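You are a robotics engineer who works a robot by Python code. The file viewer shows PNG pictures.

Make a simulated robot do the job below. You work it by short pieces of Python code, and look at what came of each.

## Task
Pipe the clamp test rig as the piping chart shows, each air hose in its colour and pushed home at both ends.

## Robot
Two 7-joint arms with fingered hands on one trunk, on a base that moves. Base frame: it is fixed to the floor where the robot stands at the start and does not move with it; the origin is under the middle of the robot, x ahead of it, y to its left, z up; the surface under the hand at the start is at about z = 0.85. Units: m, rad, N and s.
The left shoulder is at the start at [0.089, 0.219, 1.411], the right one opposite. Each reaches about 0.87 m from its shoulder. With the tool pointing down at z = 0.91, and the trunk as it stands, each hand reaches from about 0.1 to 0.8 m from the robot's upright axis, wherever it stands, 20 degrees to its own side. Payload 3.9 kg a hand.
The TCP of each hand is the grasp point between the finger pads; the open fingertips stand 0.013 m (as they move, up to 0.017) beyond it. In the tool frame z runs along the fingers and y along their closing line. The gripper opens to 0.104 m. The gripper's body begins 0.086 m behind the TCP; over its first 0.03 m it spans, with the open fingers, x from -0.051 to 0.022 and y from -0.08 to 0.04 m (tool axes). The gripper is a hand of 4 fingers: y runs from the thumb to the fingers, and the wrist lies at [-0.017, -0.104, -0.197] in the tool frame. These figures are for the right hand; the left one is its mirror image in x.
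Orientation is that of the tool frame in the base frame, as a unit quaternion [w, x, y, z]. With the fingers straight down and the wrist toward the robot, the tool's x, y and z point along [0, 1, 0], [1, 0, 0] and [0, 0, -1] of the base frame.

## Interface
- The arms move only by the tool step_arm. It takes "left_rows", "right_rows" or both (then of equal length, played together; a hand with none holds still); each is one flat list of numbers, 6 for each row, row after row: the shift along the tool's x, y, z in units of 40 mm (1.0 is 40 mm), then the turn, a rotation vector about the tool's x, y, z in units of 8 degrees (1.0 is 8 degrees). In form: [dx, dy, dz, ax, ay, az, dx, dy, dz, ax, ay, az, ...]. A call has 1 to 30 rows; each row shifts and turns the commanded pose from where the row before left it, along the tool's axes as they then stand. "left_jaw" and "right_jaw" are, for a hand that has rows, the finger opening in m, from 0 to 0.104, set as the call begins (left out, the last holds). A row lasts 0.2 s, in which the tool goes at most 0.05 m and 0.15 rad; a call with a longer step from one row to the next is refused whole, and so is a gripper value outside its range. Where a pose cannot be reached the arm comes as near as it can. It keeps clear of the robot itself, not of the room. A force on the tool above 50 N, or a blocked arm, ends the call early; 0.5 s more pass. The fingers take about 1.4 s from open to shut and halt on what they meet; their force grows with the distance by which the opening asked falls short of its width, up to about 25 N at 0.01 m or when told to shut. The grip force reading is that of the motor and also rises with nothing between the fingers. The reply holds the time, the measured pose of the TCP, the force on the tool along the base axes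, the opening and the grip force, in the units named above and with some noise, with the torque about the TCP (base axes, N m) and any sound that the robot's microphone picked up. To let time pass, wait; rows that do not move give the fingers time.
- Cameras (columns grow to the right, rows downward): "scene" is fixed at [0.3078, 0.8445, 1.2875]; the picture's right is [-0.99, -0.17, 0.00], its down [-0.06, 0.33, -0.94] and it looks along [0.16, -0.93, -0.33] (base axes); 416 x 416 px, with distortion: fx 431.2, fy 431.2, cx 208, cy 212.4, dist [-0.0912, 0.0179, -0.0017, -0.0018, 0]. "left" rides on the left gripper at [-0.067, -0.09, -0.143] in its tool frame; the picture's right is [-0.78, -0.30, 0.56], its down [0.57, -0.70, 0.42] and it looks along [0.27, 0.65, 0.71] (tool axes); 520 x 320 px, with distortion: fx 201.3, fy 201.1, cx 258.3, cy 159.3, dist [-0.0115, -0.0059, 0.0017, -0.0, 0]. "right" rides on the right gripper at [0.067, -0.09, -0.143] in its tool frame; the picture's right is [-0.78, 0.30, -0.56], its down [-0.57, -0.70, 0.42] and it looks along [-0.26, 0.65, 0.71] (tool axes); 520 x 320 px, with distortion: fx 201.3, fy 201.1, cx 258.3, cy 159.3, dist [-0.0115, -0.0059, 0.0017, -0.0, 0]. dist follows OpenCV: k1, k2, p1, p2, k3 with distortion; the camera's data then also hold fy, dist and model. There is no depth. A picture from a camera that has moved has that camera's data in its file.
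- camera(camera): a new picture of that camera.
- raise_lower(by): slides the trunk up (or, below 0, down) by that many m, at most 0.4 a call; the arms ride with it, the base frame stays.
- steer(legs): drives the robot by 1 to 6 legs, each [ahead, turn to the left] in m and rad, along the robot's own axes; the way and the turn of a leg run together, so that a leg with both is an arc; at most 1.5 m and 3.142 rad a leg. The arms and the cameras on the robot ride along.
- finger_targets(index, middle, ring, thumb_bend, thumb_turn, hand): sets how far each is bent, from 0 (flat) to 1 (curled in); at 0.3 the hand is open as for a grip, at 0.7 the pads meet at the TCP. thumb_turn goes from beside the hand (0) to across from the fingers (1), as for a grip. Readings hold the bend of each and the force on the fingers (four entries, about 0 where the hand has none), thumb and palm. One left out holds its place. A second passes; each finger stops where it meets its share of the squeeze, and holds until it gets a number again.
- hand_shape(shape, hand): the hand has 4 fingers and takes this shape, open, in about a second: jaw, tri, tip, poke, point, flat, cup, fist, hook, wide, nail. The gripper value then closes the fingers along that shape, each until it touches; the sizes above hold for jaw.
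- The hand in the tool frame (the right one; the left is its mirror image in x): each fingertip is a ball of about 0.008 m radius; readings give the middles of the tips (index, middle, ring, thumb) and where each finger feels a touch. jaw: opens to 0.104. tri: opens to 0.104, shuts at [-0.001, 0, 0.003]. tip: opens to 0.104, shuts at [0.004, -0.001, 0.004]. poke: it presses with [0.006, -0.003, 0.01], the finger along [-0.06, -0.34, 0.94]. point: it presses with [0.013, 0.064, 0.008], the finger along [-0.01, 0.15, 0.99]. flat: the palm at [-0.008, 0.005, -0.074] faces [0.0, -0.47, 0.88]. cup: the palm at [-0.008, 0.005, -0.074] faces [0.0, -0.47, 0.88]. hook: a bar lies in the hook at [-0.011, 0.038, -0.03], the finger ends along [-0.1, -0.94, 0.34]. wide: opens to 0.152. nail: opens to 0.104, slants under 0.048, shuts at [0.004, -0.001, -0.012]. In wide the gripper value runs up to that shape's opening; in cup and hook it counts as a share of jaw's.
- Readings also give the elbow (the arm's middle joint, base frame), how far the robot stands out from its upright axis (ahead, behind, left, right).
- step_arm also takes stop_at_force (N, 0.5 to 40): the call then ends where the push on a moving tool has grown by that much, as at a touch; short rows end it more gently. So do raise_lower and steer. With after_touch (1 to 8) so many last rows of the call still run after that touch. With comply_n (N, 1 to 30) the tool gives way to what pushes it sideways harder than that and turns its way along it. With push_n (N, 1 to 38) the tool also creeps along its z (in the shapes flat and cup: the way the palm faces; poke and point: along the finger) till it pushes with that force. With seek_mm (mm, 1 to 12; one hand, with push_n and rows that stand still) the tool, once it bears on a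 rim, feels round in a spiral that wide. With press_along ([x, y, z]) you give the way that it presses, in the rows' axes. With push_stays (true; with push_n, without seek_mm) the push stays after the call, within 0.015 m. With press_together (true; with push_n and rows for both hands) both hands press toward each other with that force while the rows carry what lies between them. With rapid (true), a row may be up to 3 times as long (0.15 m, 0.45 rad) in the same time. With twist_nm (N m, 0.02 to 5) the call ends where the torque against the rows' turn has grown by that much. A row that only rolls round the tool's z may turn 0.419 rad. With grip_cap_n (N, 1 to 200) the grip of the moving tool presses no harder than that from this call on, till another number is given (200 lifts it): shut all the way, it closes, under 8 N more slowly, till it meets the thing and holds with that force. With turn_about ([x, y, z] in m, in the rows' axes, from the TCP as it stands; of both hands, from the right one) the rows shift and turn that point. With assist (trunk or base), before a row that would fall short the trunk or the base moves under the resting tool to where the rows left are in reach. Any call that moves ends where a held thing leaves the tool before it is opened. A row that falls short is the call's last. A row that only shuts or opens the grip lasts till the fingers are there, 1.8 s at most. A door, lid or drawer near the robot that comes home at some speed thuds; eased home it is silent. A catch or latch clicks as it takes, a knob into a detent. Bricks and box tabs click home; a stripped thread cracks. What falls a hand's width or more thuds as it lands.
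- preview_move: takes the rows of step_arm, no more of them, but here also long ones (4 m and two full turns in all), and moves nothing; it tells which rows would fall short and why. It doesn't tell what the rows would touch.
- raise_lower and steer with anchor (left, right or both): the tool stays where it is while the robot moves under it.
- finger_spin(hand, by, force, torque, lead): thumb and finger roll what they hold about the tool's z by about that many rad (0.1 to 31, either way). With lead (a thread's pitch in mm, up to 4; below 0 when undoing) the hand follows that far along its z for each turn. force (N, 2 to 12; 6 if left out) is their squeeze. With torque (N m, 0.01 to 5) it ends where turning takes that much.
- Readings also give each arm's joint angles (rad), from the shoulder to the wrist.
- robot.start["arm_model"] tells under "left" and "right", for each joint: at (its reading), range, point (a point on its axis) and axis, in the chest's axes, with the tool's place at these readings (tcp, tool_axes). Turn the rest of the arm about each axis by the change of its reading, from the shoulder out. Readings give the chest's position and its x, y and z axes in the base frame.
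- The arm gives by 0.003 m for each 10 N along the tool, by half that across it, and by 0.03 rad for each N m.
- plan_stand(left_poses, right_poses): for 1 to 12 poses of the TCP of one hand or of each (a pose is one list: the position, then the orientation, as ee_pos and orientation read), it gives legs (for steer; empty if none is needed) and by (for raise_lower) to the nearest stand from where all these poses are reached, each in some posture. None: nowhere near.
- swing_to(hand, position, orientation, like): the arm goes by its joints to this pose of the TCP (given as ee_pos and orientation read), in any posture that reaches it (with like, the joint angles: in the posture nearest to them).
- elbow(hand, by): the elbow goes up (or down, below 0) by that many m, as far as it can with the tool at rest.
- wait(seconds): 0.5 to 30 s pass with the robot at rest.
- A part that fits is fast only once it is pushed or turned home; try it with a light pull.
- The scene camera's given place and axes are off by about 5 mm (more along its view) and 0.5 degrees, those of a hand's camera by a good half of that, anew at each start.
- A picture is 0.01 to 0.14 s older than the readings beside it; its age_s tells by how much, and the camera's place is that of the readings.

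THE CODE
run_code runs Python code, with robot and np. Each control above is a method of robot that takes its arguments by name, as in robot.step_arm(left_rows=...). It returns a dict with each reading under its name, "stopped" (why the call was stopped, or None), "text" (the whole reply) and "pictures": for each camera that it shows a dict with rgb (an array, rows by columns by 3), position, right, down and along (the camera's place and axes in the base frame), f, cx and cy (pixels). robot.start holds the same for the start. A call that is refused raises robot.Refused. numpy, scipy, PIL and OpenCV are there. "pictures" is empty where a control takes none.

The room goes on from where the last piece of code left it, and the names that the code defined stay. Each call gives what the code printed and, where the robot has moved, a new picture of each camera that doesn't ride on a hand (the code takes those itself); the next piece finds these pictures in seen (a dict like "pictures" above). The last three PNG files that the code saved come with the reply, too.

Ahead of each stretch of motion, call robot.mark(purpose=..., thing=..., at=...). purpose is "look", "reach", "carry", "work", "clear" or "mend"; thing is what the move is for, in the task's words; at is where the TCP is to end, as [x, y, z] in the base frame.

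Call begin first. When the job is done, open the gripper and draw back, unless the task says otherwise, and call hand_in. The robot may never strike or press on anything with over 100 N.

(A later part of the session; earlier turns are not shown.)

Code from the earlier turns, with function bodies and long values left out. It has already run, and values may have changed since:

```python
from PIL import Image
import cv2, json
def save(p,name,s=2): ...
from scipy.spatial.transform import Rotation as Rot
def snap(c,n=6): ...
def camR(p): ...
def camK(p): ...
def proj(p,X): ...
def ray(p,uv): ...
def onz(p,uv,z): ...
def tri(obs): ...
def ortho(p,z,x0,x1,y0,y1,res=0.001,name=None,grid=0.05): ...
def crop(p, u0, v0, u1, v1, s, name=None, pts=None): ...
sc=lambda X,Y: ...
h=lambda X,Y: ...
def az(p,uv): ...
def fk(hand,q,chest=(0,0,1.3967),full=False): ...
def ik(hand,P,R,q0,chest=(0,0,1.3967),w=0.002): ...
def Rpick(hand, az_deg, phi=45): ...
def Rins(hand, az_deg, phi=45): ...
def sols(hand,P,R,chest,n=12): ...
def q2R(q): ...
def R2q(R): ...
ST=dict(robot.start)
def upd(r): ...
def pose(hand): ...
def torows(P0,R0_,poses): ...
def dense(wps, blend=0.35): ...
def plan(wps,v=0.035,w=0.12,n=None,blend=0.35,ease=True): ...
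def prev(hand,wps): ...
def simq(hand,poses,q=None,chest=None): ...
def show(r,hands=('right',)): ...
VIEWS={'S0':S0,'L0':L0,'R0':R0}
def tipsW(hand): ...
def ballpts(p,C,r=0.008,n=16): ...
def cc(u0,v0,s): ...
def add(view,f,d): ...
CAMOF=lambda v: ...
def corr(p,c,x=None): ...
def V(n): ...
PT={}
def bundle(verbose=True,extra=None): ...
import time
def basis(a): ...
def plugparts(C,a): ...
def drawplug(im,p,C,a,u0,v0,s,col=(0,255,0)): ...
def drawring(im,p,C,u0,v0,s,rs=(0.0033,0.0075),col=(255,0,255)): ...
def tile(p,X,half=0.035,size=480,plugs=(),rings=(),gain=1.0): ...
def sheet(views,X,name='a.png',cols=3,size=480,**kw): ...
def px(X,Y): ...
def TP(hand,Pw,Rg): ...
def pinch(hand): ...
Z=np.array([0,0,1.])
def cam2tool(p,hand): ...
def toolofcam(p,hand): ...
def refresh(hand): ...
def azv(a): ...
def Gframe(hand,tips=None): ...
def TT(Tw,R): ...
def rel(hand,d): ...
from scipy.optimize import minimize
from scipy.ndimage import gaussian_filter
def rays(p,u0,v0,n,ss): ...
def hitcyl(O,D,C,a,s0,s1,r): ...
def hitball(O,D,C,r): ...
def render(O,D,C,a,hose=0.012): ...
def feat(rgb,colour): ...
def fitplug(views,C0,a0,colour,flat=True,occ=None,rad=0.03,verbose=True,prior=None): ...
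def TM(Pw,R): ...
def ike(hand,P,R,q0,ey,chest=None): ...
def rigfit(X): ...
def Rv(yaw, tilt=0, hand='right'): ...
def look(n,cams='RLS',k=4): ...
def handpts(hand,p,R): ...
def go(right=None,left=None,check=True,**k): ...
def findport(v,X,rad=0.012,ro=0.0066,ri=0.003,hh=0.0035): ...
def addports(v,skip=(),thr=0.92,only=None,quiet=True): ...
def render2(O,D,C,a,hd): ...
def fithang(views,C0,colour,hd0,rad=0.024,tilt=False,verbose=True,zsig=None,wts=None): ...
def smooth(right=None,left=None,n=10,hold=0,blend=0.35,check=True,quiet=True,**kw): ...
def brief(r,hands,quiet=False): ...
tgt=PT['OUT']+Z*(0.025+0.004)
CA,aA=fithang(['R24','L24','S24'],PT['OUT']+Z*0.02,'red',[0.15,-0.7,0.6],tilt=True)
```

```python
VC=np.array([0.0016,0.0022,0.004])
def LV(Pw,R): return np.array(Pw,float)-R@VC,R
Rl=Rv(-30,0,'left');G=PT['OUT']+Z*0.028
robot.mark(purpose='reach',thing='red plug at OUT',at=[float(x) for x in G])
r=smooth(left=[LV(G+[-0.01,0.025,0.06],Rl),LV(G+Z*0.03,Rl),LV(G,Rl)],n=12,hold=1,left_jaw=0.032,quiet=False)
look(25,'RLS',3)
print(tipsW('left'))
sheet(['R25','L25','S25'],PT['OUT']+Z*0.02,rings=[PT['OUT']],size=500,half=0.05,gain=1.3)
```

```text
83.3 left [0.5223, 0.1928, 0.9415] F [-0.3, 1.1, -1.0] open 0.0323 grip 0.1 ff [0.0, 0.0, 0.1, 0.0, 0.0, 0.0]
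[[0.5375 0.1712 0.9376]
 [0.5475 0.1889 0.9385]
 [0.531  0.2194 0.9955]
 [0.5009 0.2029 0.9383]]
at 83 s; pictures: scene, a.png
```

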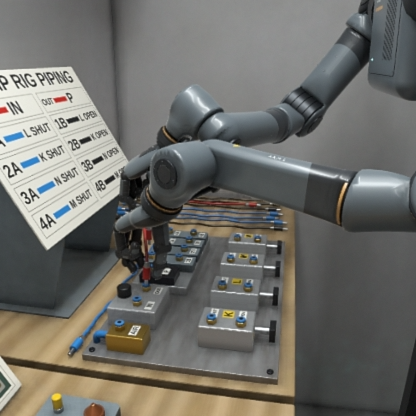

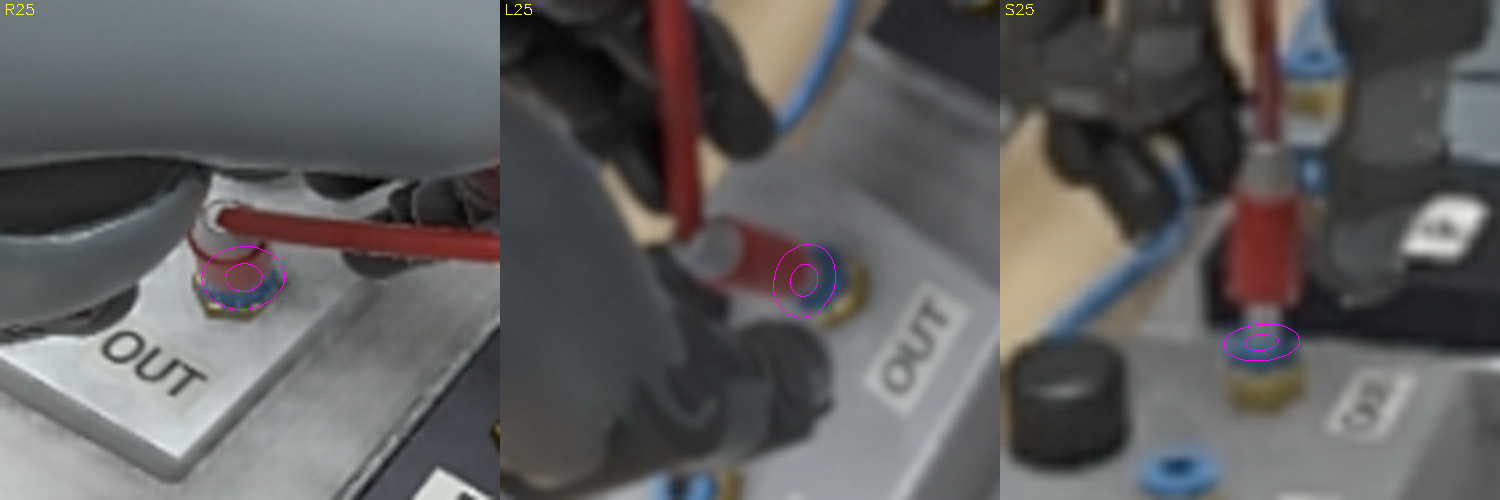

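```python
r=upd(robot.step_arm(left_rows=[0]*6,left_jaw=0.0));show(r,('left',));refresh('left')
look(26,'RLS',3);T=tipsW('left');print(T)
sheet(['R26','L26','S26'],PT['OUT']+Z*0.02,rings=[PT['OUT']],plugs=[(PT['OUT']+Z*0.023,-Z)],size=500,half=0.05,gain=1.3)
```

```text
t 85.0 stopped None chest [0.0009, -0.0, 1.3976] out [0.609, 0.235, 0.434, 0.288]
  left pos [0.5228, 0.1929, 0.9416] F [0.5, -0.4, -0.5] T [0.01, -0.04, -0.01] open 0.0033 grip 17.0
    q [0.028, 0.527, -0.417, 1.855, 0.494, -0.998, -0.01] elbow [0.1049, 0.3581, 1.1432] ff [5.3, 7.2, 0.1, 0.1, 11.7, 0.0]
    tips [[-0.0063, 0.0075, 0.0051], [0.0119, 0.008, 0.0045], [0.0301, -0.0072, -0.0555], [0.0004, -0.0117, 0.003]]
  >> ["left joints allow a turn about the tool's z of: [2.793, -0.524]"]
[[0.5261 0.1816 0.9365]
 [0.5355 0.1972 0.9372]
 [0.5315 0.2202 0.9973]
 [0.5127 0.1969 0.9388]]
at 85 s; pictures: scene, a.png
```

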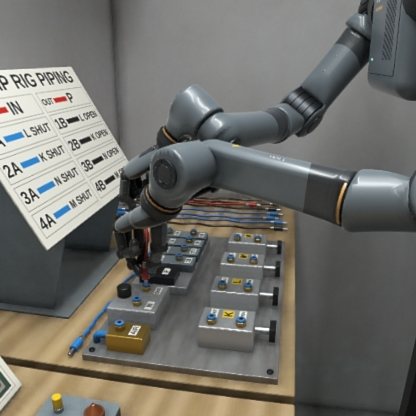

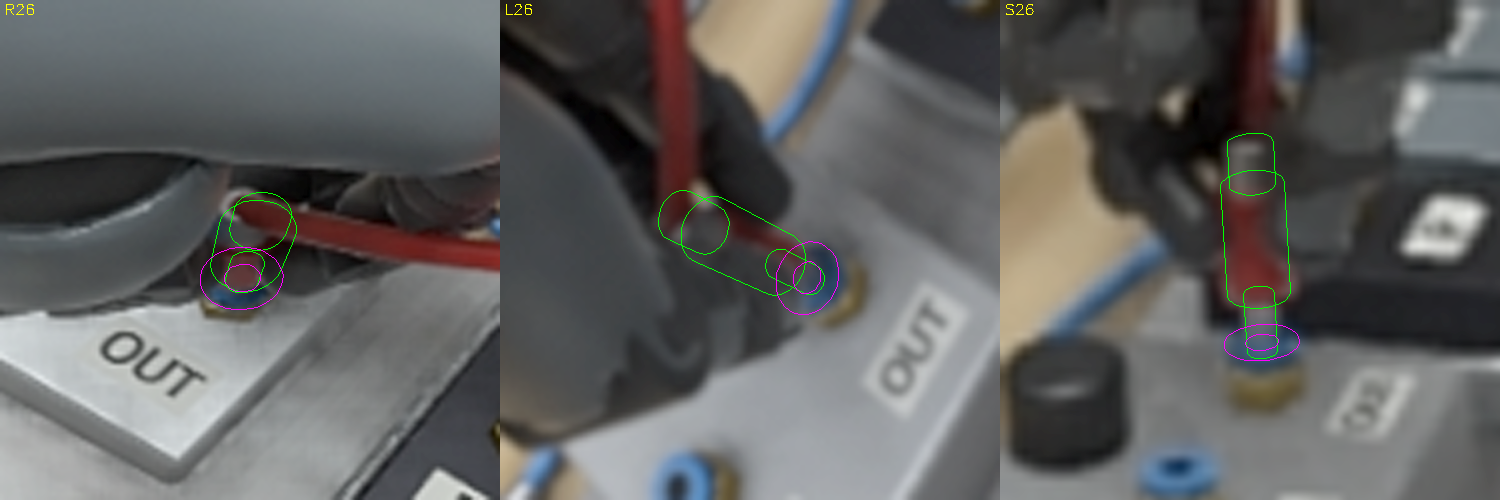

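```python
robot.mark(purpose='work',thing='red plug pushed home in OUT',at=[float(x) for x in pose('left')[0]-Z*0.012])
def step(hand,d,n=1,hold=0,**kw):
    P,R=refresh(hand);v=R.T@np.array(d,float)/0.04/n
    r=upd(robot.step_arm(**{hand+'_rows':[float(v[0]),float(v[1]),float(v[2]),0,0,0]*n+[0.]*6*hold},**kw));brief(r,(hand,));refresh(hand);return r
step('left',[0.0007,-0.002,-0.002],hold=2)
for i in range(5):
    r=step('left',[0,0,-0.003],hold=2,stop_at_force=20)
    print(pose('left')[0],tipsW('left')[[0,1,3],2])
    if r['stopped'] or r['left_force'][2]>18: break
look(27,'RLS',3)
sheet(['R27','L27','S27'],PT['OUT']+Z*0.02,rings=[PT['OUT']],plugs=[(PT['OUT']+Z*0.0125,-Z)],size=500,half=0.05,gain=1.3)
```

```text
86.6 left [0.5246, 0.1921, 0.941] F [2.3, 2.2, 2.4] open 0.0017 grip 24.9 ff [12.2, 18.2, 0.1, 0.0, 23.2, 0.0]
  87.5 left [0.524, 0.1922, 0.9388] F [0.9, 2.2, 6.2] open 0.0016 grip 24.9 ff [11.8, 18.3, 0.0, 0.0, 24.5, 0.0]
[0.5245 0.1919 0.9386] [0.9334 0.934  0.9362]
  88.3 left [0.5245, 0.1914, 0.9368] F [1.8, 1.4, 5.2] open 0.0014 grip 25.5 ff [11.9, 18.1, 0.1, 0.0, 24.4, 0.0]
[0.5245 0.191  0.9355] [0.9303 0.9308 0.9331]
  89.2 left [0.525, 0.1908, 0.9356] F [1.7, 1.5, 8.7] open 0.0015 grip 25.5 ff [12.1, 19.1, 0.1, 0.1, 25.1, 0.1]
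[0.5246 0.1906 0.9362] [0.9311 0.9316 0.9338]
  90.1 left [0.5255, 0.1915, 0.9345] F [0.9, 2.0, 12.5] open 0.0015 grip 24.9 ff [12.4, 19.6, 0.0, 0.0, 26.2, 0.0]
[0.525  0.1905 0.9353] [0.9301 0.9307 0.9328]
  91.0 left [0.525, 0.1913, 0.9334] F [-0.9, 1.2, 16.2] open 0.0015 grip 24.7 ff [12.6, 18.9, 0.1, 0.1, 27.9, 0.0]
[0.5238 0.1902 0.9334] [0.9283 0.9288 0.931 ]
at 91 s; pictures: scene, a.png
```

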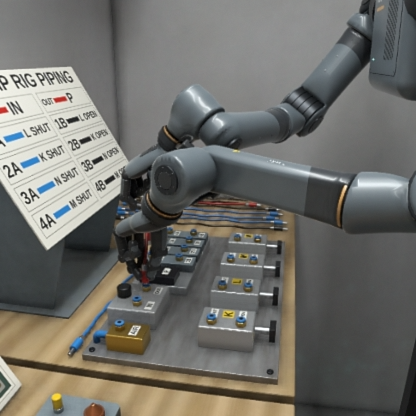

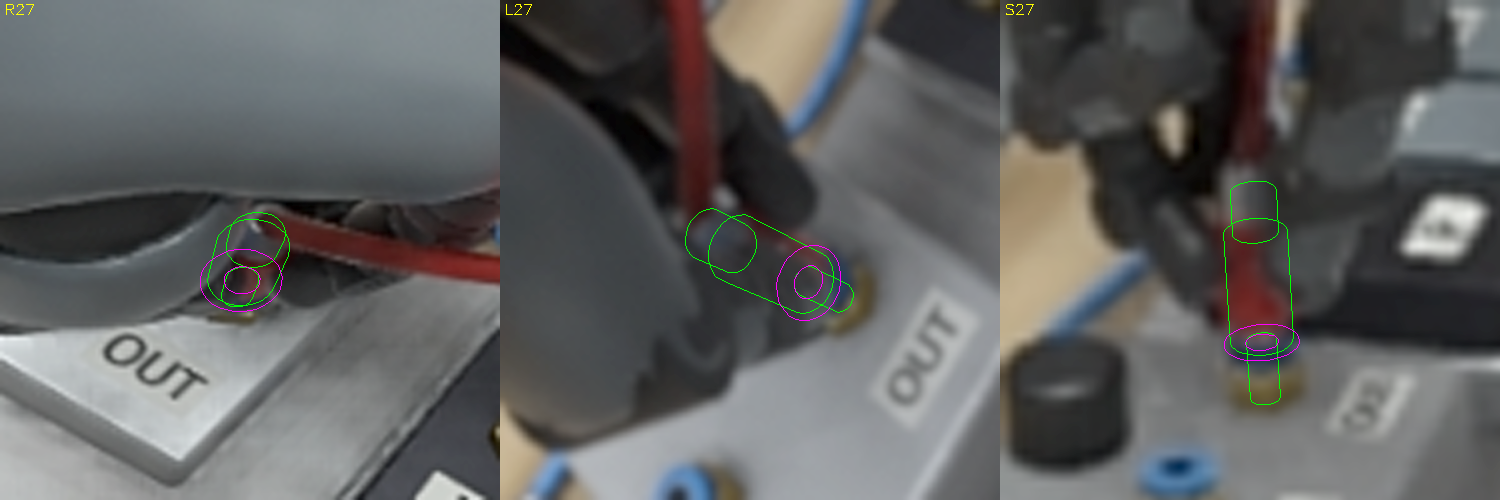

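```python
for i in range(4):
    r=step('left',[0,0,-0.003],hold=2)
    print(pose('left')[0],tipsW('left')[[0,1,3],2])
    if r['stopped'] or r['left_force'][2]>26 or 'click' in r['text']: break
look(28,'RLS',3)
sheet(['R28','L28','S28'],PT['OUT']+Z*0.02,rings=[PT['OUT']],size=500,half=0.04,gain=1.4)
```

```text
>> ['heard: snap']
  93.3 left [0.5249, 0.1906, 0.9301] F [0.8, 1.5, 13.5] open 0.0015 grip 24.4 ff [13.0, 20.3, 0.1, 0.0, 27.1, 0.0]
[0.5244 0.1905 0.9319] [0.9268 0.9273 0.9294]
  94.1 left [0.525, 0.1904, 0.9299] F [-0.6, 3.6, 18.5] open 0.0015 grip 25.4 ff [12.7, 21.0, 0.1, 0.0, 28.8, 0.0]
[0.5245 0.1889 0.929 ] [0.9239 0.9245 0.9266]
  94.9 left [0.525, 0.1908, 0.929] F [-1.3, 3.2, 21.8] open 0.0016 grip 25.7 ff [13.2, 21.2, 0.0, 0.1, 29.8, 0.0]
[0.5252 0.1903 0.929 ] [0.9239 0.9245 0.9265]
  95.7 left [0.5267, 0.19, 0.928] F [-3.8, 4.6, 26.4] open 0.002 grip 25.3 ff [13.8, 21.2, 0.0, 0.0, 32.4, 0.0]
[0.525  0.1899 0.9292] [0.9262 0.9249 0.9268]
at 96 s; pictures: scene, a.png
```

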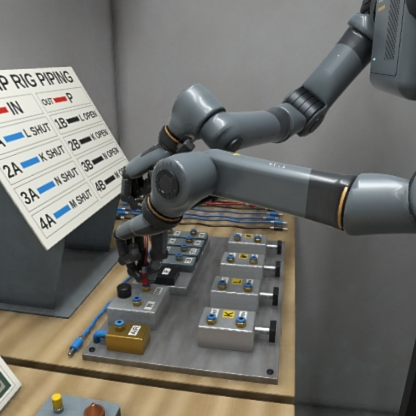

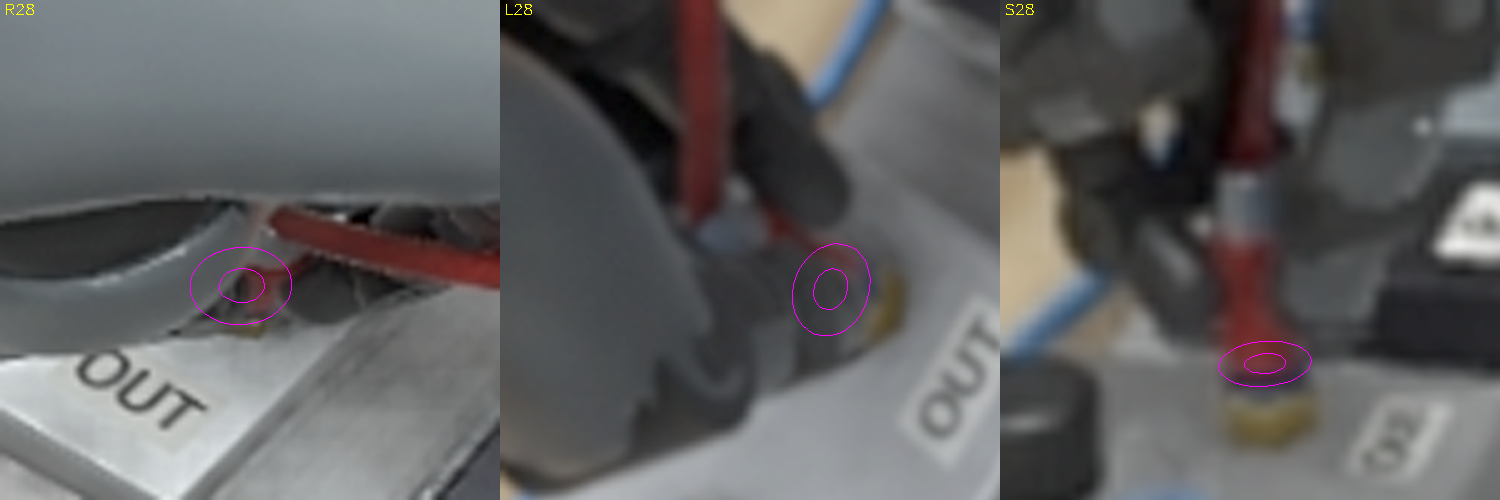

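```python
r=step('left',[0,0,0.011],n=2,hold=2)
r=step('left',[0,0,0.004],hold=2)
print(ST['left_fingertips'])
```

```text
98.3 left [0.5252, 0.191, 0.929] F [0.6, 1.8, 8.9] open 0.0017 grip 25.0 ff [14.5, 20.1, 0.1, 0.0, 26.4, 0.1]
  99.1 left [0.5249, 0.1912, 0.9294] F [2.1, 0.8, 3.2] open 0.0015 grip 24.9 ff [14.7, 19.8, 0.1, 0.0, 23.8, 0.1]
[[-0.0078, 0.0079, 0.0042], [0.0108, 0.0069, 0.0038], [0.03, -0.0044, -0.0639], [-0.0014, -0.0102, 0.0024]]
at 99 s; pictures: scene
```

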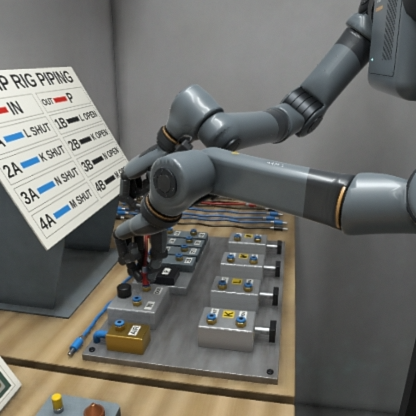

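```python
r=step('left',[0,0,0.005],hold=2)
print(pose('left')[0])
robot.mark(purpose='clear',thing='red plug in OUT',at=[0.47,0.30,1.02])
r=upd(robot.step_arm(left_rows=[0]*6,left_jaw=0.032));brief(r,('left',))
G=PT['OUT']+Z*0.028
r=smooth(left=[LV(G+Z*0.035,Rl),LV(np.array([0.47,0.31,1.03]),Rl)],n=9,hold=1)
look(29,'RLS',3)
sheet(['R29','L29','S29'],PT['OUT']+Z*0.02,rings=[PT['OUT']],plugs=[(PT['OUT']+Z*0.0125,-Z)],size=500,half=0.04,gain=1.2)
save(VIEWS['L29'],'b.png',2)
```

```text
102.9 left [0.5248, 0.1907, 0.9296] F [3.5, 1.5, -0.9] open 0.0011 grip 25.5 ff [14.8, 20.0, 0.0, 0.0, 22.3, 0.0]
[0.5252 0.1914 0.9304]
  104.1 left [0.5247, 0.19, 0.9321] F [-0.3, -0.2, -0.6] open 0.0335 grip 0.1 ff [0.1, 0.1, 0.0, 0.1, 0.0, 0.0]
at 107 s; pictures: scene, a.png, b.png
```

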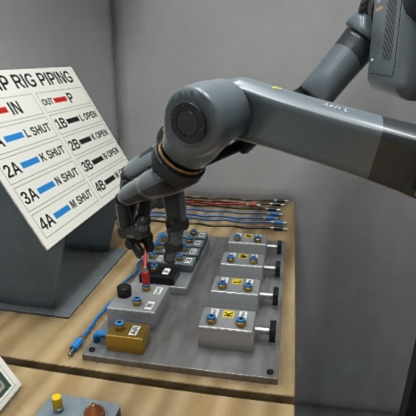

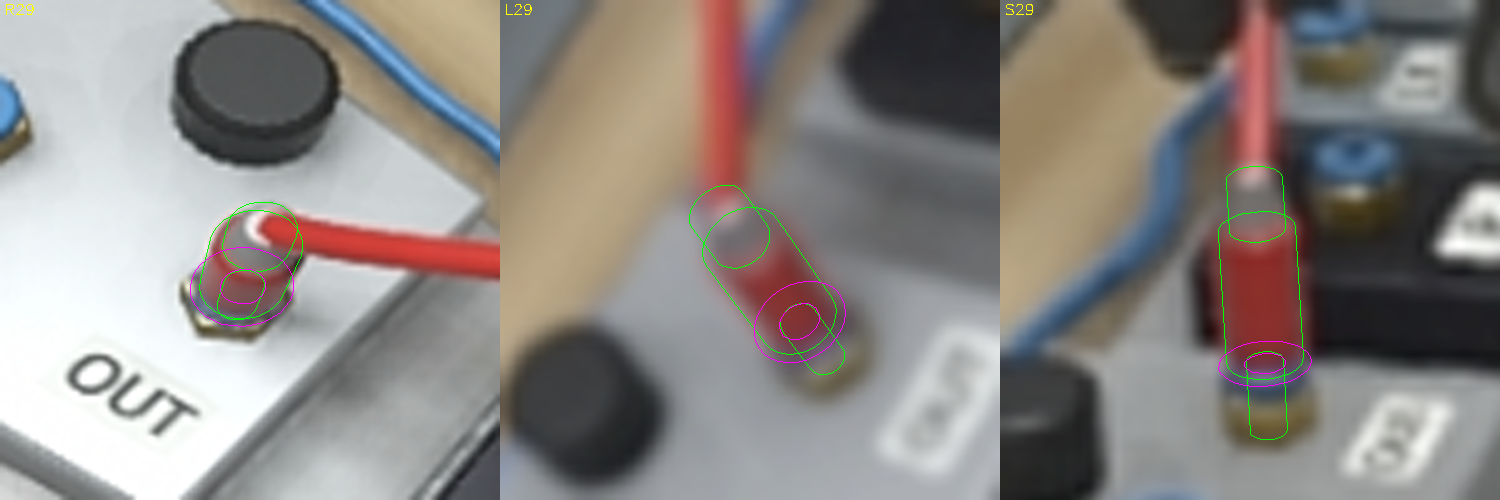

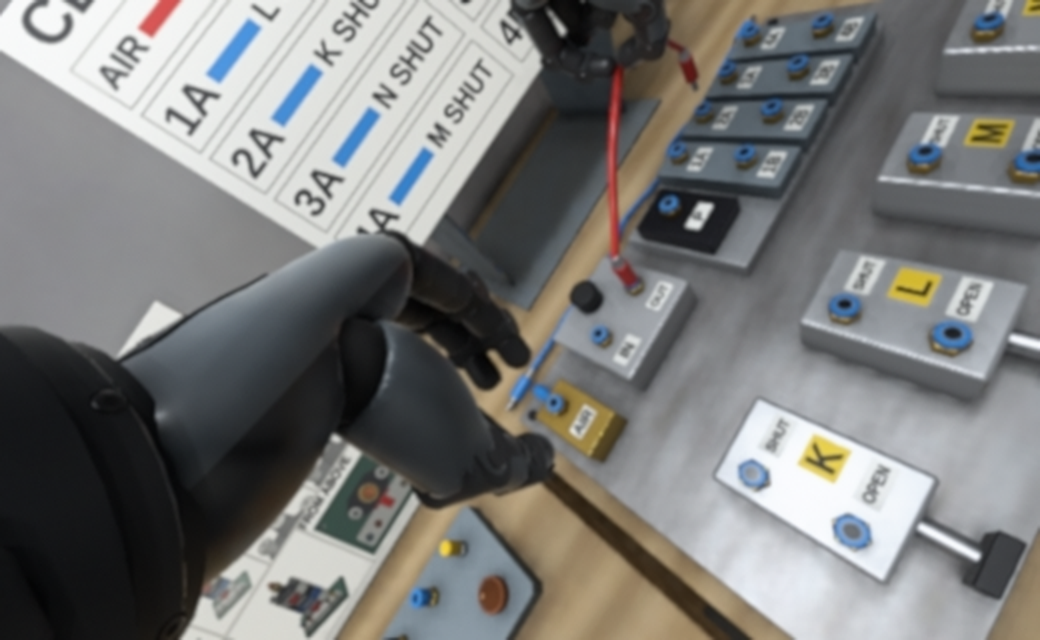

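```python
JA=PT['OUT']+Z*0.0335
NP=np.array([0.0048,-0.002,-0.0075])  # where the hose sits in the right nail pinch
def RP_(Pw,R): return np.array(Pw,float)-R@NP,R
u=azv(-105)*np.cos(np.radians(38))+Z*np.sin(np.radians(38))
Rr=Rv(-10,8)
robot.mark(purpose='carry',thing='red air hose, second plug',at=[float(x) for x in JA+u*0.21])
r=smooth(right=[RP_(JA+u*0.135,Rr)],n=8,quiet=False)
r=go(right=[RP_(JA+u*0.21,Rr)],v=0.006,ease=False,stop_at_force=4)
look(30,'RLS',2)
save(VIEWS['R30'],'a.png',1.5);save(VIEWS['L30'],'b.png',1.5)
```

```text
108.9 right [0.5013, 0.0819, 1.0199] F [0.6, 1.7, -1.3] open 0.0 grip 5.3 ff [0.1, 0.0, 0.0, 0.1, 0.0, 0.0]
t 110.3 stopped stopped in row 3 (right hand): the force on the tool changed by as much as was asked; the commanded pose now lies on the row's line, as far along as the tool got chest [0.0005, 0.0005, 1.3963] out [0.551, 0.235, 0.503, 0.284]
  right pos [0.5003, 0.078, 1.0234] F [0.5, 0.4, -0.1] T [-0.02, 0.01, -0.01] open 0.0 grip 4.4
    q [0.55, 0.03, -1.059, 1.541, -0.169, -1.726, 1.267] elbow [0.2331, -0.1928, 1.154] ff [0.0, 0.0, 0.0, 0.0, 0.1, 0.0]
    tips [[0.0069, 0.002, -0.0115], [-0.0102, -0.003, -0.0566], [-0.0295, -0.0048, -0.0633], [-0.0002, -0.0079, -0.0144]]
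  >> ["right joints allow a turn about the tool's z of: [0.349, -3.142]", "stopped in row 3 (right hand): the force on the tool changed by as much as was asked; the commanded pose now lies on the row's line, as far along as the tool got"]
  err right [ 16.5  51.9 -43.7] [-0.4  0.4  0.1] stopped in row 3 (right hand): the force on the tool changed by as much as was asked; the commanded pose now lies on the row's line, as far along as the tool got
at 110 s; pictures: scene, a.png, b.png
```

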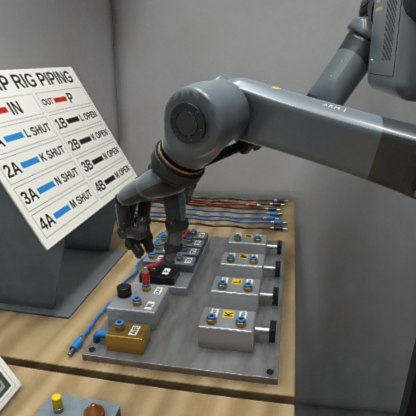

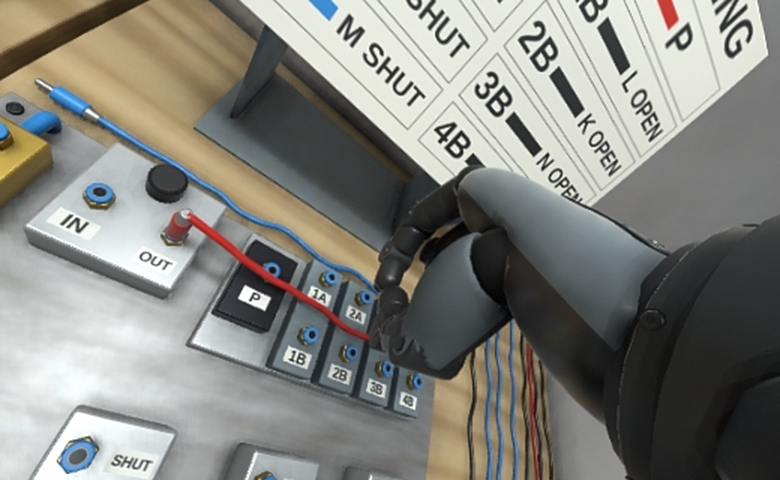

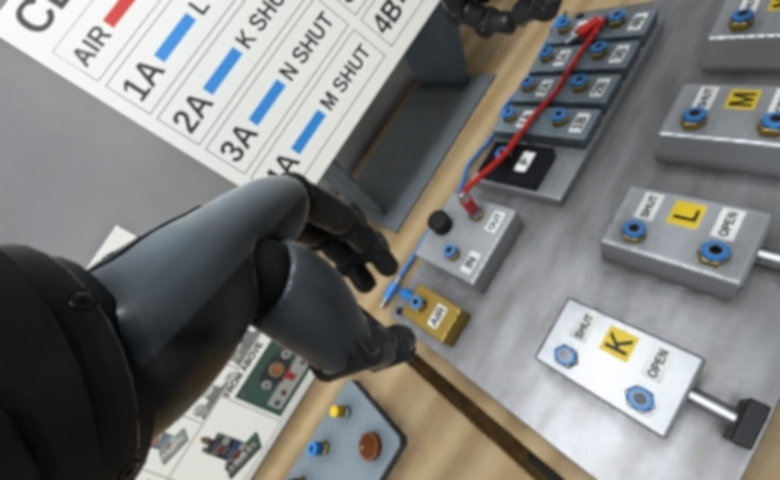

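```python
from scipy.interpolate import CubicSpline
from scipy.ndimage import map_coordinates
def fitcurve(views,pts,colour,fix0=False,fixz=False,verbose=True,sm=1.0):
    pts=np.array(pts,float);n=len(pts);t=np.linspace(0,1,n);tt=np.linspace(0,1,n*8);Bm=CubicSpline(t,np.eye(n))(tt)
    for sg in(3.0,1.5,0.8):
        Fs=[(V(v),gaussian_filter(feat(VIEWS[v]['rgb'],colour),sg)) for v in views];p0=pts.copy();tan=np.gradient(p0,axis=0);tan/=np.linalg.norm(tan,axis=1)[:,None]
        def un(x):
            d=x.reshape(n,3)*0.001;d=d-tan*np.sum(d*tan,1)[:,None]
            if fix0: d[0]=0
            if fixz: d[:,2]=0
            return p0+d
        def cost(x):
            Pp=un(x);X=Bm@Pp;c=0
            for p,F in Fs:
                uv=proj(p,X);c-=np.sum(map_coordinates(F,[uv[:,1],uv[:,0]],order=1,mode='constant'))
            return c+0.004*np.sum(x**2)+sm*0.002*np.sum((np.diff(Pp,3,axis=0)*1000)**2)
        pts=un(minimize(cost,np.zeros(n*3),method='L-BFGS-B',options=dict(eps=0.02,maxiter=60)).x)
    X=CubicSpline(t,pts)(np.linspace(0,1,200));s=np.r_[0,np.cumsum(np.linalg.norm(np.diff(X,axis=0),axis=1))]
    if verbose: print(pts,'length',s[-1].round(3))
    return X,s
def overlay(v,X,name,box=None,s=3):
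    p=V(v);H,W=p['rgb'].shape[:2];uv=proj(p,X)
    if box is None: box=(max(0,int(uv[:,0].min())-40),max(0,int(uv[:,1].min())-30),min(W,int(uv[:,0].max())+40),min(H,int(uv[:,1].max())+30))
    im=crop(p,*box,s)
    for u,w in uv[::4]: cv2.circle(im,(int((u-box[0]+.5)*s),int((w-box[1]+.5)*s)),1,(0,255,0),-1)
    Image.fromarray(im).save(name)
X,s=fitcurve(['R30','L30'],[JA,[0.528,0.15,0.924],[0.528,0.11,0.912],[0.525,0.07,0.903],[0.522,0.03,0.9],[0.52,-0.01,0.9],[0.515,-0.05,0.902]],'red',fix0=True)
overlay('R30',X,'a.png',s=5);overlay('L30',X,'b.png',s=5)
```

```text
[[ 0.5256  0.192   0.9445]
 [ 0.527   0.1501  0.9238]
 [ 0.5275  0.1113  0.9075]
 [ 0.5283  0.0705  0.8984]
 [ 0.524   0.0301  0.8924]
 [ 0.5187 -0.0105  0.893 ]
 [ 0.5095 -0.0493  0.9053]] length 0.255
at 110 s; pictures: a.png, b.png
```

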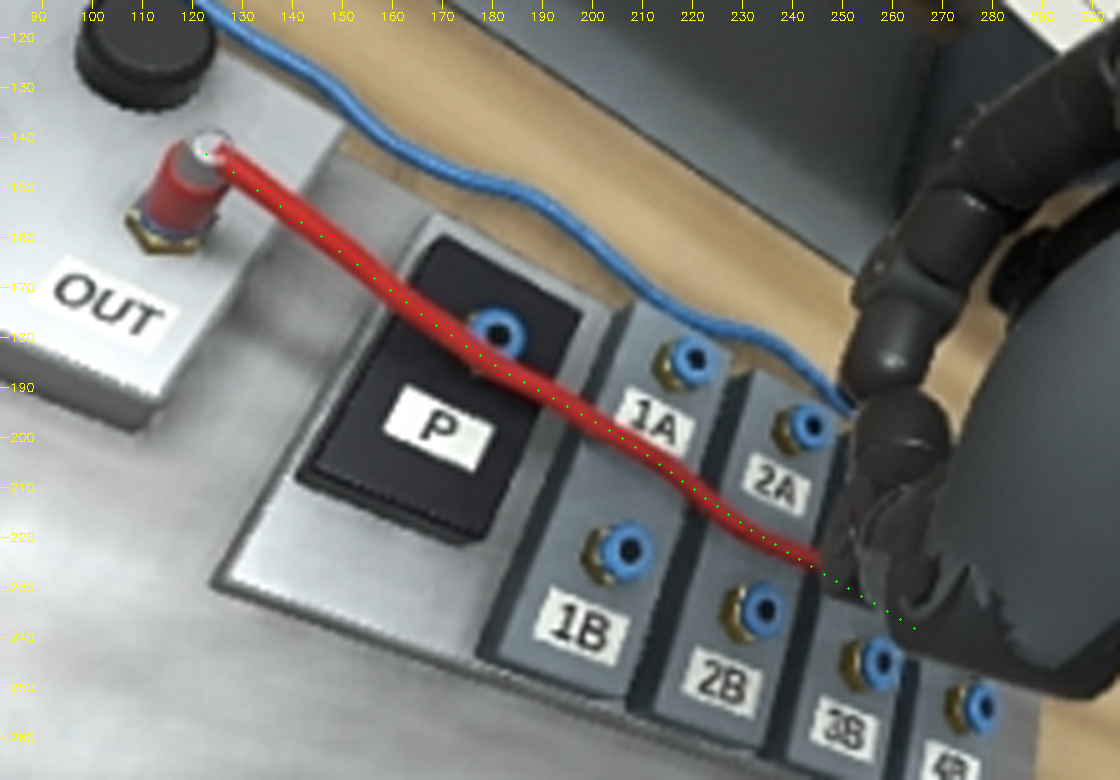

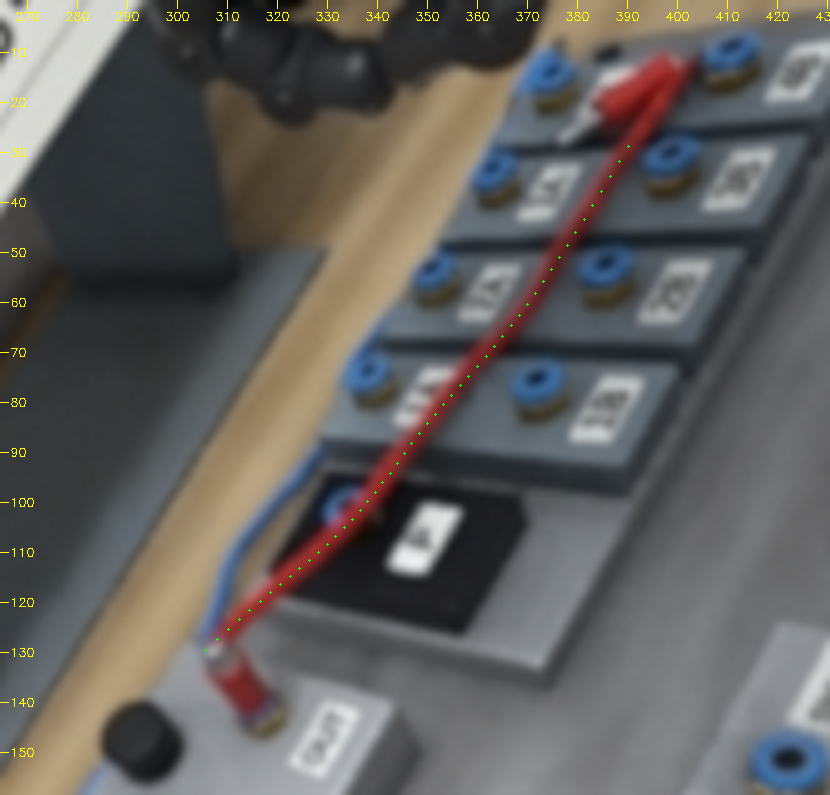

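```python
X,s=fitcurve(['R30','L30'],[[0.5275,0.075,0.9],[0.526,0.055,0.9],[0.524,0.035,0.9],[0.521,0.015,0.9],[0.518,-0.005,0.9]],'red',fixz=True)
i=np.argmin(abs(X[:,1]-0.0375));Hm=X[i].copy();Hm[2]=0.8975+0.0085;print(Hm,np.degrees(np.arctan2(*(X[i+10]-X[i-10])[1::-1])))
NML=np.array([-0.005,-0.0007,-0.0122]);Rl=Rv(-3,0,'left')
robot.mark(purpose='mend',thing='red air hose, middle',at=[float(x) for x in Hm-Rl@NML])
upd(robot.hand_shape(shape='tri',hand='right'));upd(robot.hand_shape(shape='nail',hand='left'))
r=smooth(right=[(np.array([0.47,-0.15,1.03]),Rv(25,0))],left=[(Hm+[-0.01,0.06,0.10],Rl),(Hm+Z*0.022-Rl@NML,Rl)],n=14,hold=1,right_jaw=0.036,left_jaw=0.015,grip_cap_n=200,quiet=False)
look(31,'RL',3);print(ST['left_fingertips'],tipsW('left')[[0,3]])
sheet(['R31','L31'],Hm+Z*0.01,size=600,half=0.07,gain=1.3)
ortho(V('L31'),0.9,0.47,0.58,-0.02,0.10,0.00025,'b.png',grid=0.01)
```

```text
[[ 0.527   0.0751  0.9   ]
 [ 0.525   0.0551  0.9   ]
 [ 0.5199  0.0356  0.9   ]
 [ 0.5166  0.0156  0.9   ]
 [ 0.5178 -0.0049  0.9   ]] length 0.081
[0.5204 0.0373 0.906 ] -104.33651624664074
  ELBOW near wall 0.518
  115.6 right [0.469, -0.1493, 1.0304] F [-0.2, 0.7, -0.6] open 0.0364 grip 0.1 ff [0.0, 0.1, 0.1, 0.0, 0.0, 0.0]
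  115.6 left [0.5237, 0.045, 0.9125] F [0.0, -0.1, -0.2] open 0.0142 grip 0.0 ff [0.0, 0.0, 0.0, 0.0, 0.0, 0.1]
[[-0.0082, 0.0133, -0.0115], [0.011, -0.0046, -0.0465], [0.0301, -0.0062, -0.0535], [0.0, -0.0162, -0.0134]] [[0.5364 0.0349 0.9276]
 [0.5074 0.0447 0.9296]]
at 116 s; pictures: scene, a.png, b.png
```

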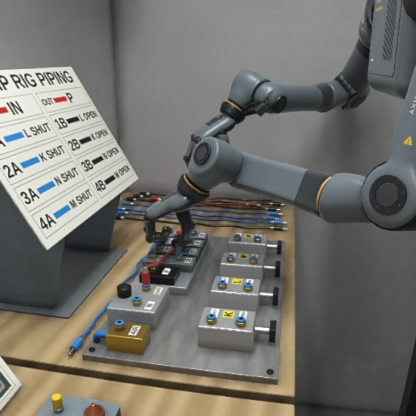

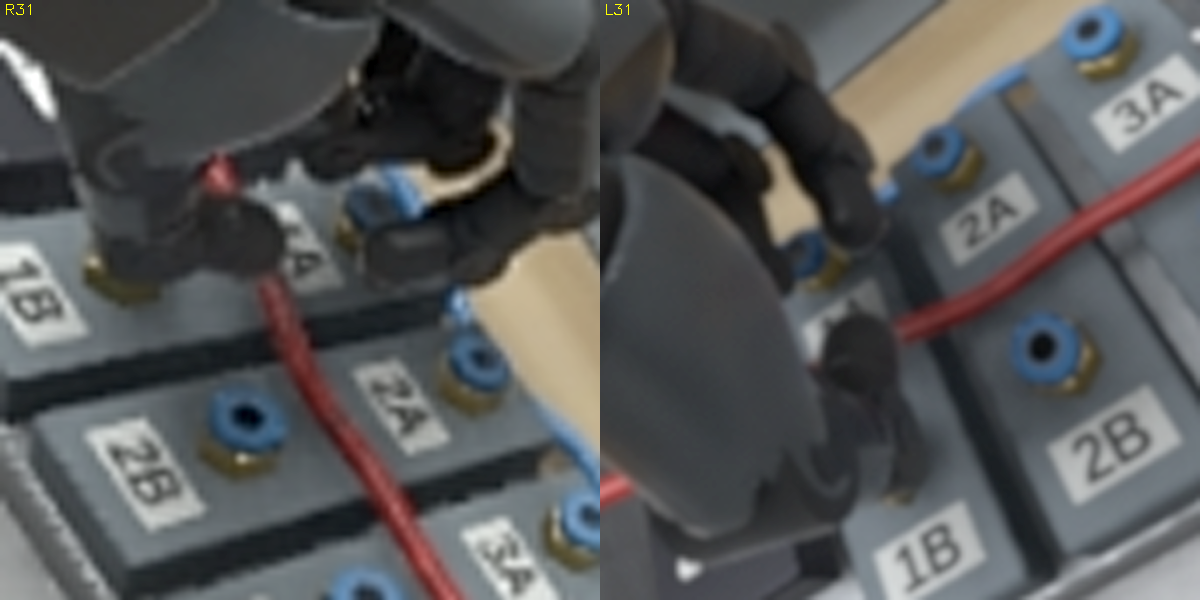

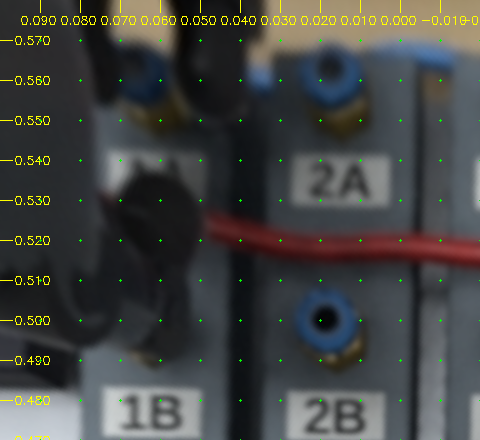

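```python
Hm=np.array([0.5207,0.0375,0.906]);tp=np.array(ST['left_fingertips']);NML=(tp[0]+tp[3])/2
def nailpick(hand,Hm,R,NM):
    smooth(**{hand:[(Hm+Z*0.003-R@NM,R)]},n=4,check=False)
    r=upd(robot.step_arm(**{hand+'_rows':[0]*6*2},push_n=3));refresh(hand);brief(r,(hand,));print('  tips z',tipsW(hand)[[0,3],2])
    r=upd(robot.step_arm(**{hand+'_rows':[0]*6*3,hand+'_jaw':0.0},push_n=3,grip_cap_n=5));refresh(hand);brief(r,(hand,))
    tp=np.array(r[hand+'_fingertips']);print('  tip gap',(tp[0]-tp[3]).round(4))
nailpick('left',Hm,Rl,NML)
robot.mark(purpose='carry',thing='red air hose, second plug',at=[0.485,0.105,1.04])
NPL=np.array([-0.0048,-0.002,-0.0075])
def LP_(Pw,R): return np.array(Pw,float)-R@NPL,R
Rl2=Rv(-25,0,'left')
r=smooth(left=[LP_([0.519,0.042,0.935],Rl),LP_([0.505,0.07,1.0],Rv(-12,0,'left')),LP_([0.485,0.115,1.045],Rl2)],n=16,hold=2,quiet=False)
time.sleep(2);look(32,'RLS',1)
save(VIEWS['R32'],'a.png',1.5);save(VIEWS['L32'],'b.png',1.5)
```

```text
ELBOW near wall 0.518
  ELBOW near wall 0.518
  117.7 left [0.522, 0.0423, 0.8938] F [0.4, 0.3, 0.2] open 0.0142 grip 0.1 ff [0.5, 0.0, 0.0, 0.1, 1.0, 0.0]
  tips z [0.9059 0.9076]
  ELBOW near wall 0.518
  119.4 left [0.5223, 0.0423, 0.8938] F [0.6, -0.7, 2.7] open 0.0013 grip 5.1 ff [1.2, 0.0, 0.0, 0.0, 1.5, 0.0]
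  tip gap [-0.0069  0.0165  0.0007]
  ELBOW near wall 0.518
  123.1 left [0.4908, 0.1204, 1.0354] F [-0.3, -0.2, 0.4] open 0.0 grip 3.3 ff [0.0, 0.0, 0.1, 0.1, 0.0, 0.0]
at 125 s; pictures: scene, a.png, b.png
```

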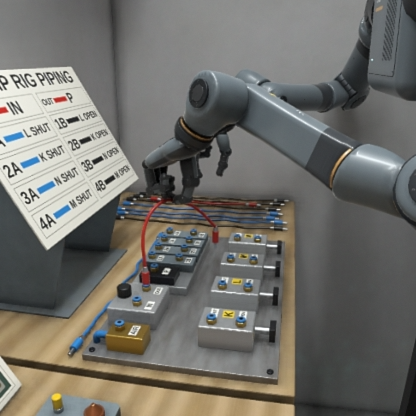

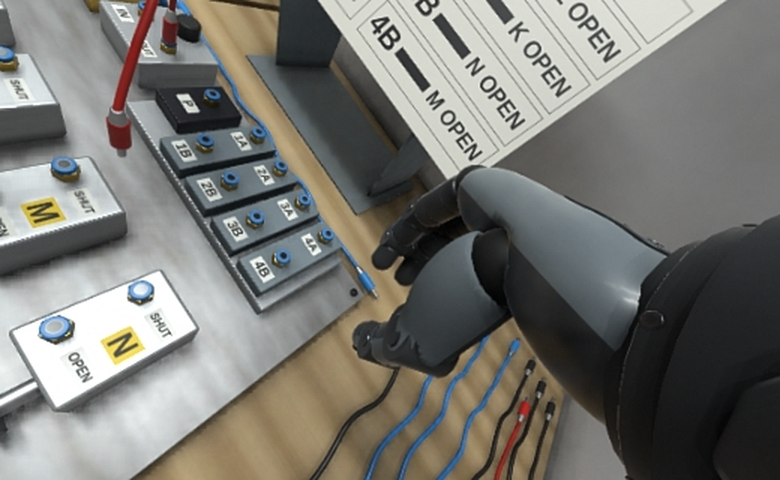

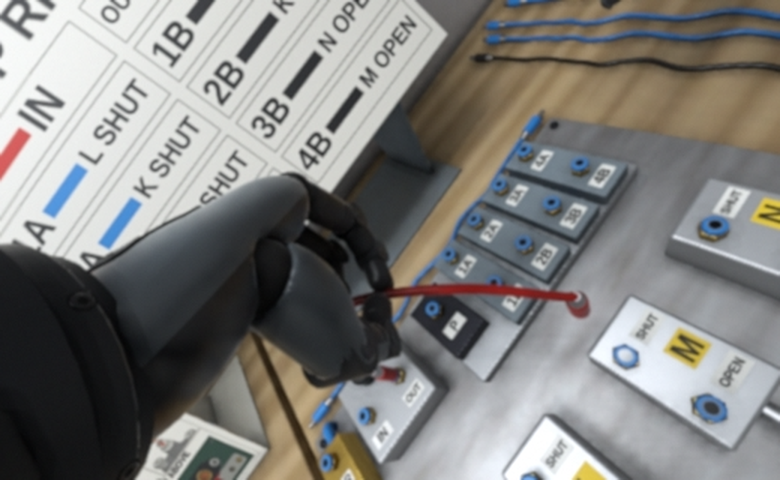

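```python
X,e=tri([(V('R32'),(119/1.5,133/1.5)),(V('L32'),(578/1.5,305/1.5)),(V('S32'),(215,237))]);print(X,e)
CB,_=fithang(['R32','L32','S32'],X,'red',[0.45,0.45,0.75])
upd(robot.wait(seconds=0.7));look(33,'RLS',1);CB2,_=fithang(['R33','L33','S33'],CB,'red',[0.45,0.45,0.75])
sheet(['R33','L33','S33'],CB2,plugs=[(CB2,-Z)],size=400,half=0.04)
VCs={'left':np.array([0.0025,0.001,0.004]),'right':np.array([-0.0025,0.001,0.004])}
def VG(hand,Pw,R): return np.array(Pw,float)-R@VCs[hand],R
Rr=Rv(-10,0);G=CB2+Z*0.004
print(prev('right',[VG('right',G+[-0.015,-0.03,0.04],Rr),VG('right',G,Rr)]))
```

```text
[0.4222 0.0514 0.9503] [array([-1.3,  0.1]), array([-0.3, -0.5]), array([-0.3, -0. ])]
hang [0.4233 0.052  0.9514]  [0.46 0.54 0.71] cost 67.4
hang [0.4225 0.0523 0.9515]  [0.53 0.55 0.65] cost 67.0
every row is in reach
at 126 s; pictures: scene, a.png
```

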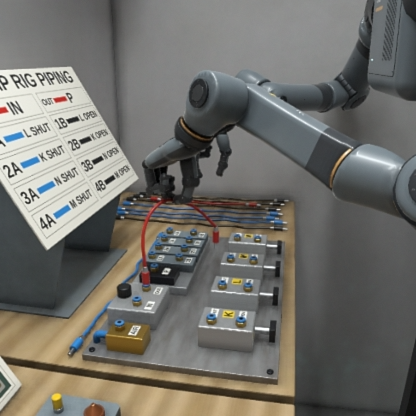

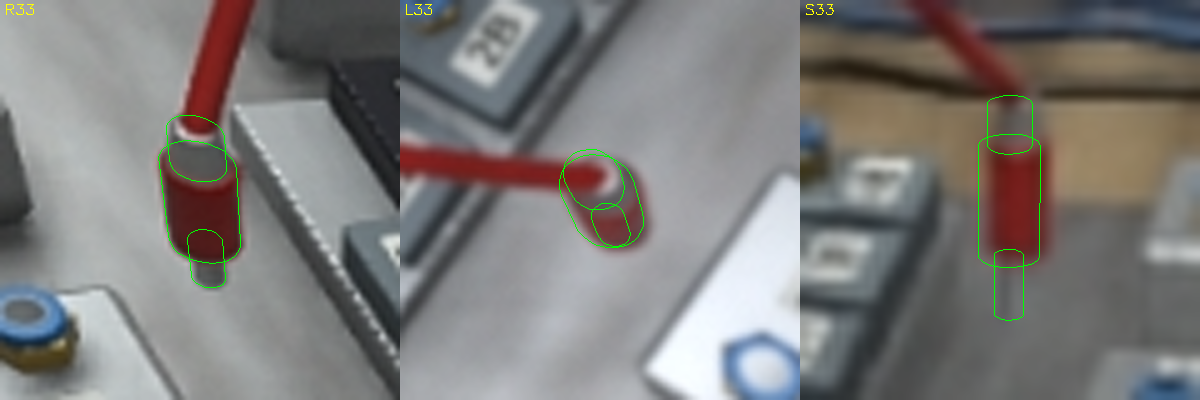

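```python
robot.mark(purpose='reach',thing='red air hose, second plug',at=[float(x) for x in G])
G=CB2+Z*0.003
r=smooth(right=[VG('right',G-Rr[:,0]*0.06+Z*0.025,Rr),VG('right',G,Rr)],n=12,hold=2,right_jaw=0.032,quiet=False)
look(34,'RLS',1);T=tipsW('right');print(T,ST['right_joint angles'])
P,R=pose('right');print('plug in tool',R.T@(CB2-P))
sheet(['R34','L34','S34'],CB2,plugs=[(CB2,-Z)],size=500,half=0.04,gain=1.3)
```

```text
128.8 right [0.4198, 0.055, 0.958] F [0.4, 0.2, 0.3] open 0.0316 grip 0.0 ff [0.0, 0.1, 0.0, 0.0, 0.1, 0.0]
[[0.4456 0.0594 0.9527]
 [0.4411 0.0402 0.9526]
 [0.4092 0.0262 1.0106]
 [0.3961 0.0589 0.9545]] [0.182, 0.15, -1.119, 1.738, -0.398, -1.529, 1.344]
plug in tool [-0.0023  0.0021  0.0056]
at 129 s; pictures: scene, a.png
```

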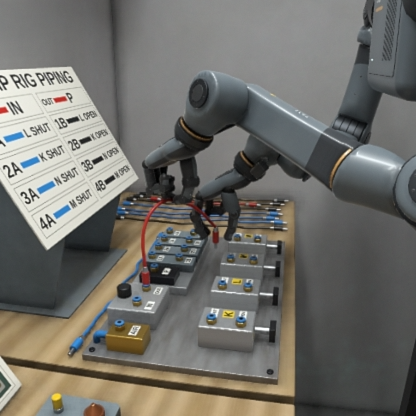

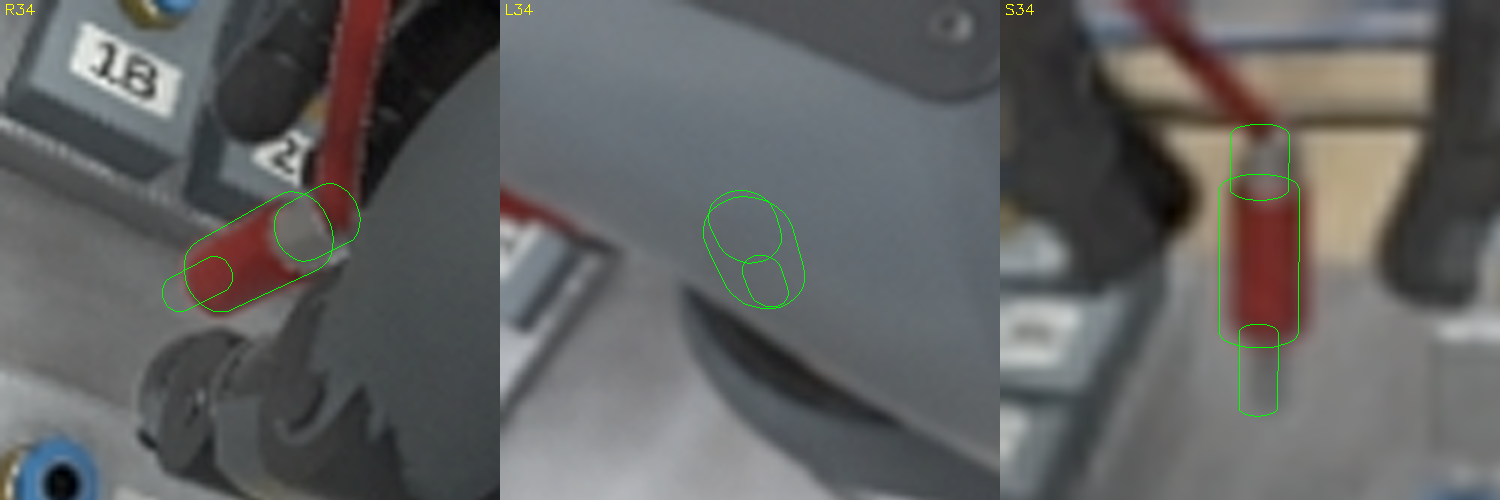

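```python
r=upd(robot.step_arm(right_rows=[0]*6*2,right_jaw=0.0,grip_cap_n=200));show(r);refresh('right')
look(35,'RLS',2);T=tipsW('right');print(T)
sheet(['R35','S35'],CB2,plugs=[(CB2,-Z)],size=600,half=0.035,gain=1.5)
```

```text
t 130.5 stopped None chest [-0.0009, -0.0002, 1.396] out [0.543, 0.235, 0.441, 0.299]
  right pos [0.4197, 0.0547, 0.9579] F [0.7, 0.6, -0.6] T [0.01, 0.01, -0.01] open 0.0041 grip 18.0
    q [0.182, 0.15, -1.119, 1.74, -0.398, -1.527, 1.344] elbow [0.1378, -0.2393, 1.1143] ff [5.7, 10.0, 0.0, 0.1, 13.8, 0.0]
    tips [[0.0067, 0.008, 0.0029], [-0.0112, 0.0104, 0.0042], [-0.0304, -0.0071, -0.0556], [0.0017, -0.0099, 0.0021]]
  >> ["right joints allow a turn about the tool's z of: [0.349, -2.967]"]
[[0.4299 0.0599 0.9541]
 [0.4291 0.0419 0.9528]
 [0.409  0.0257 1.0126]
 [0.4114 0.0581 0.9551]]
at 131 s; pictures: scene, a.png
```

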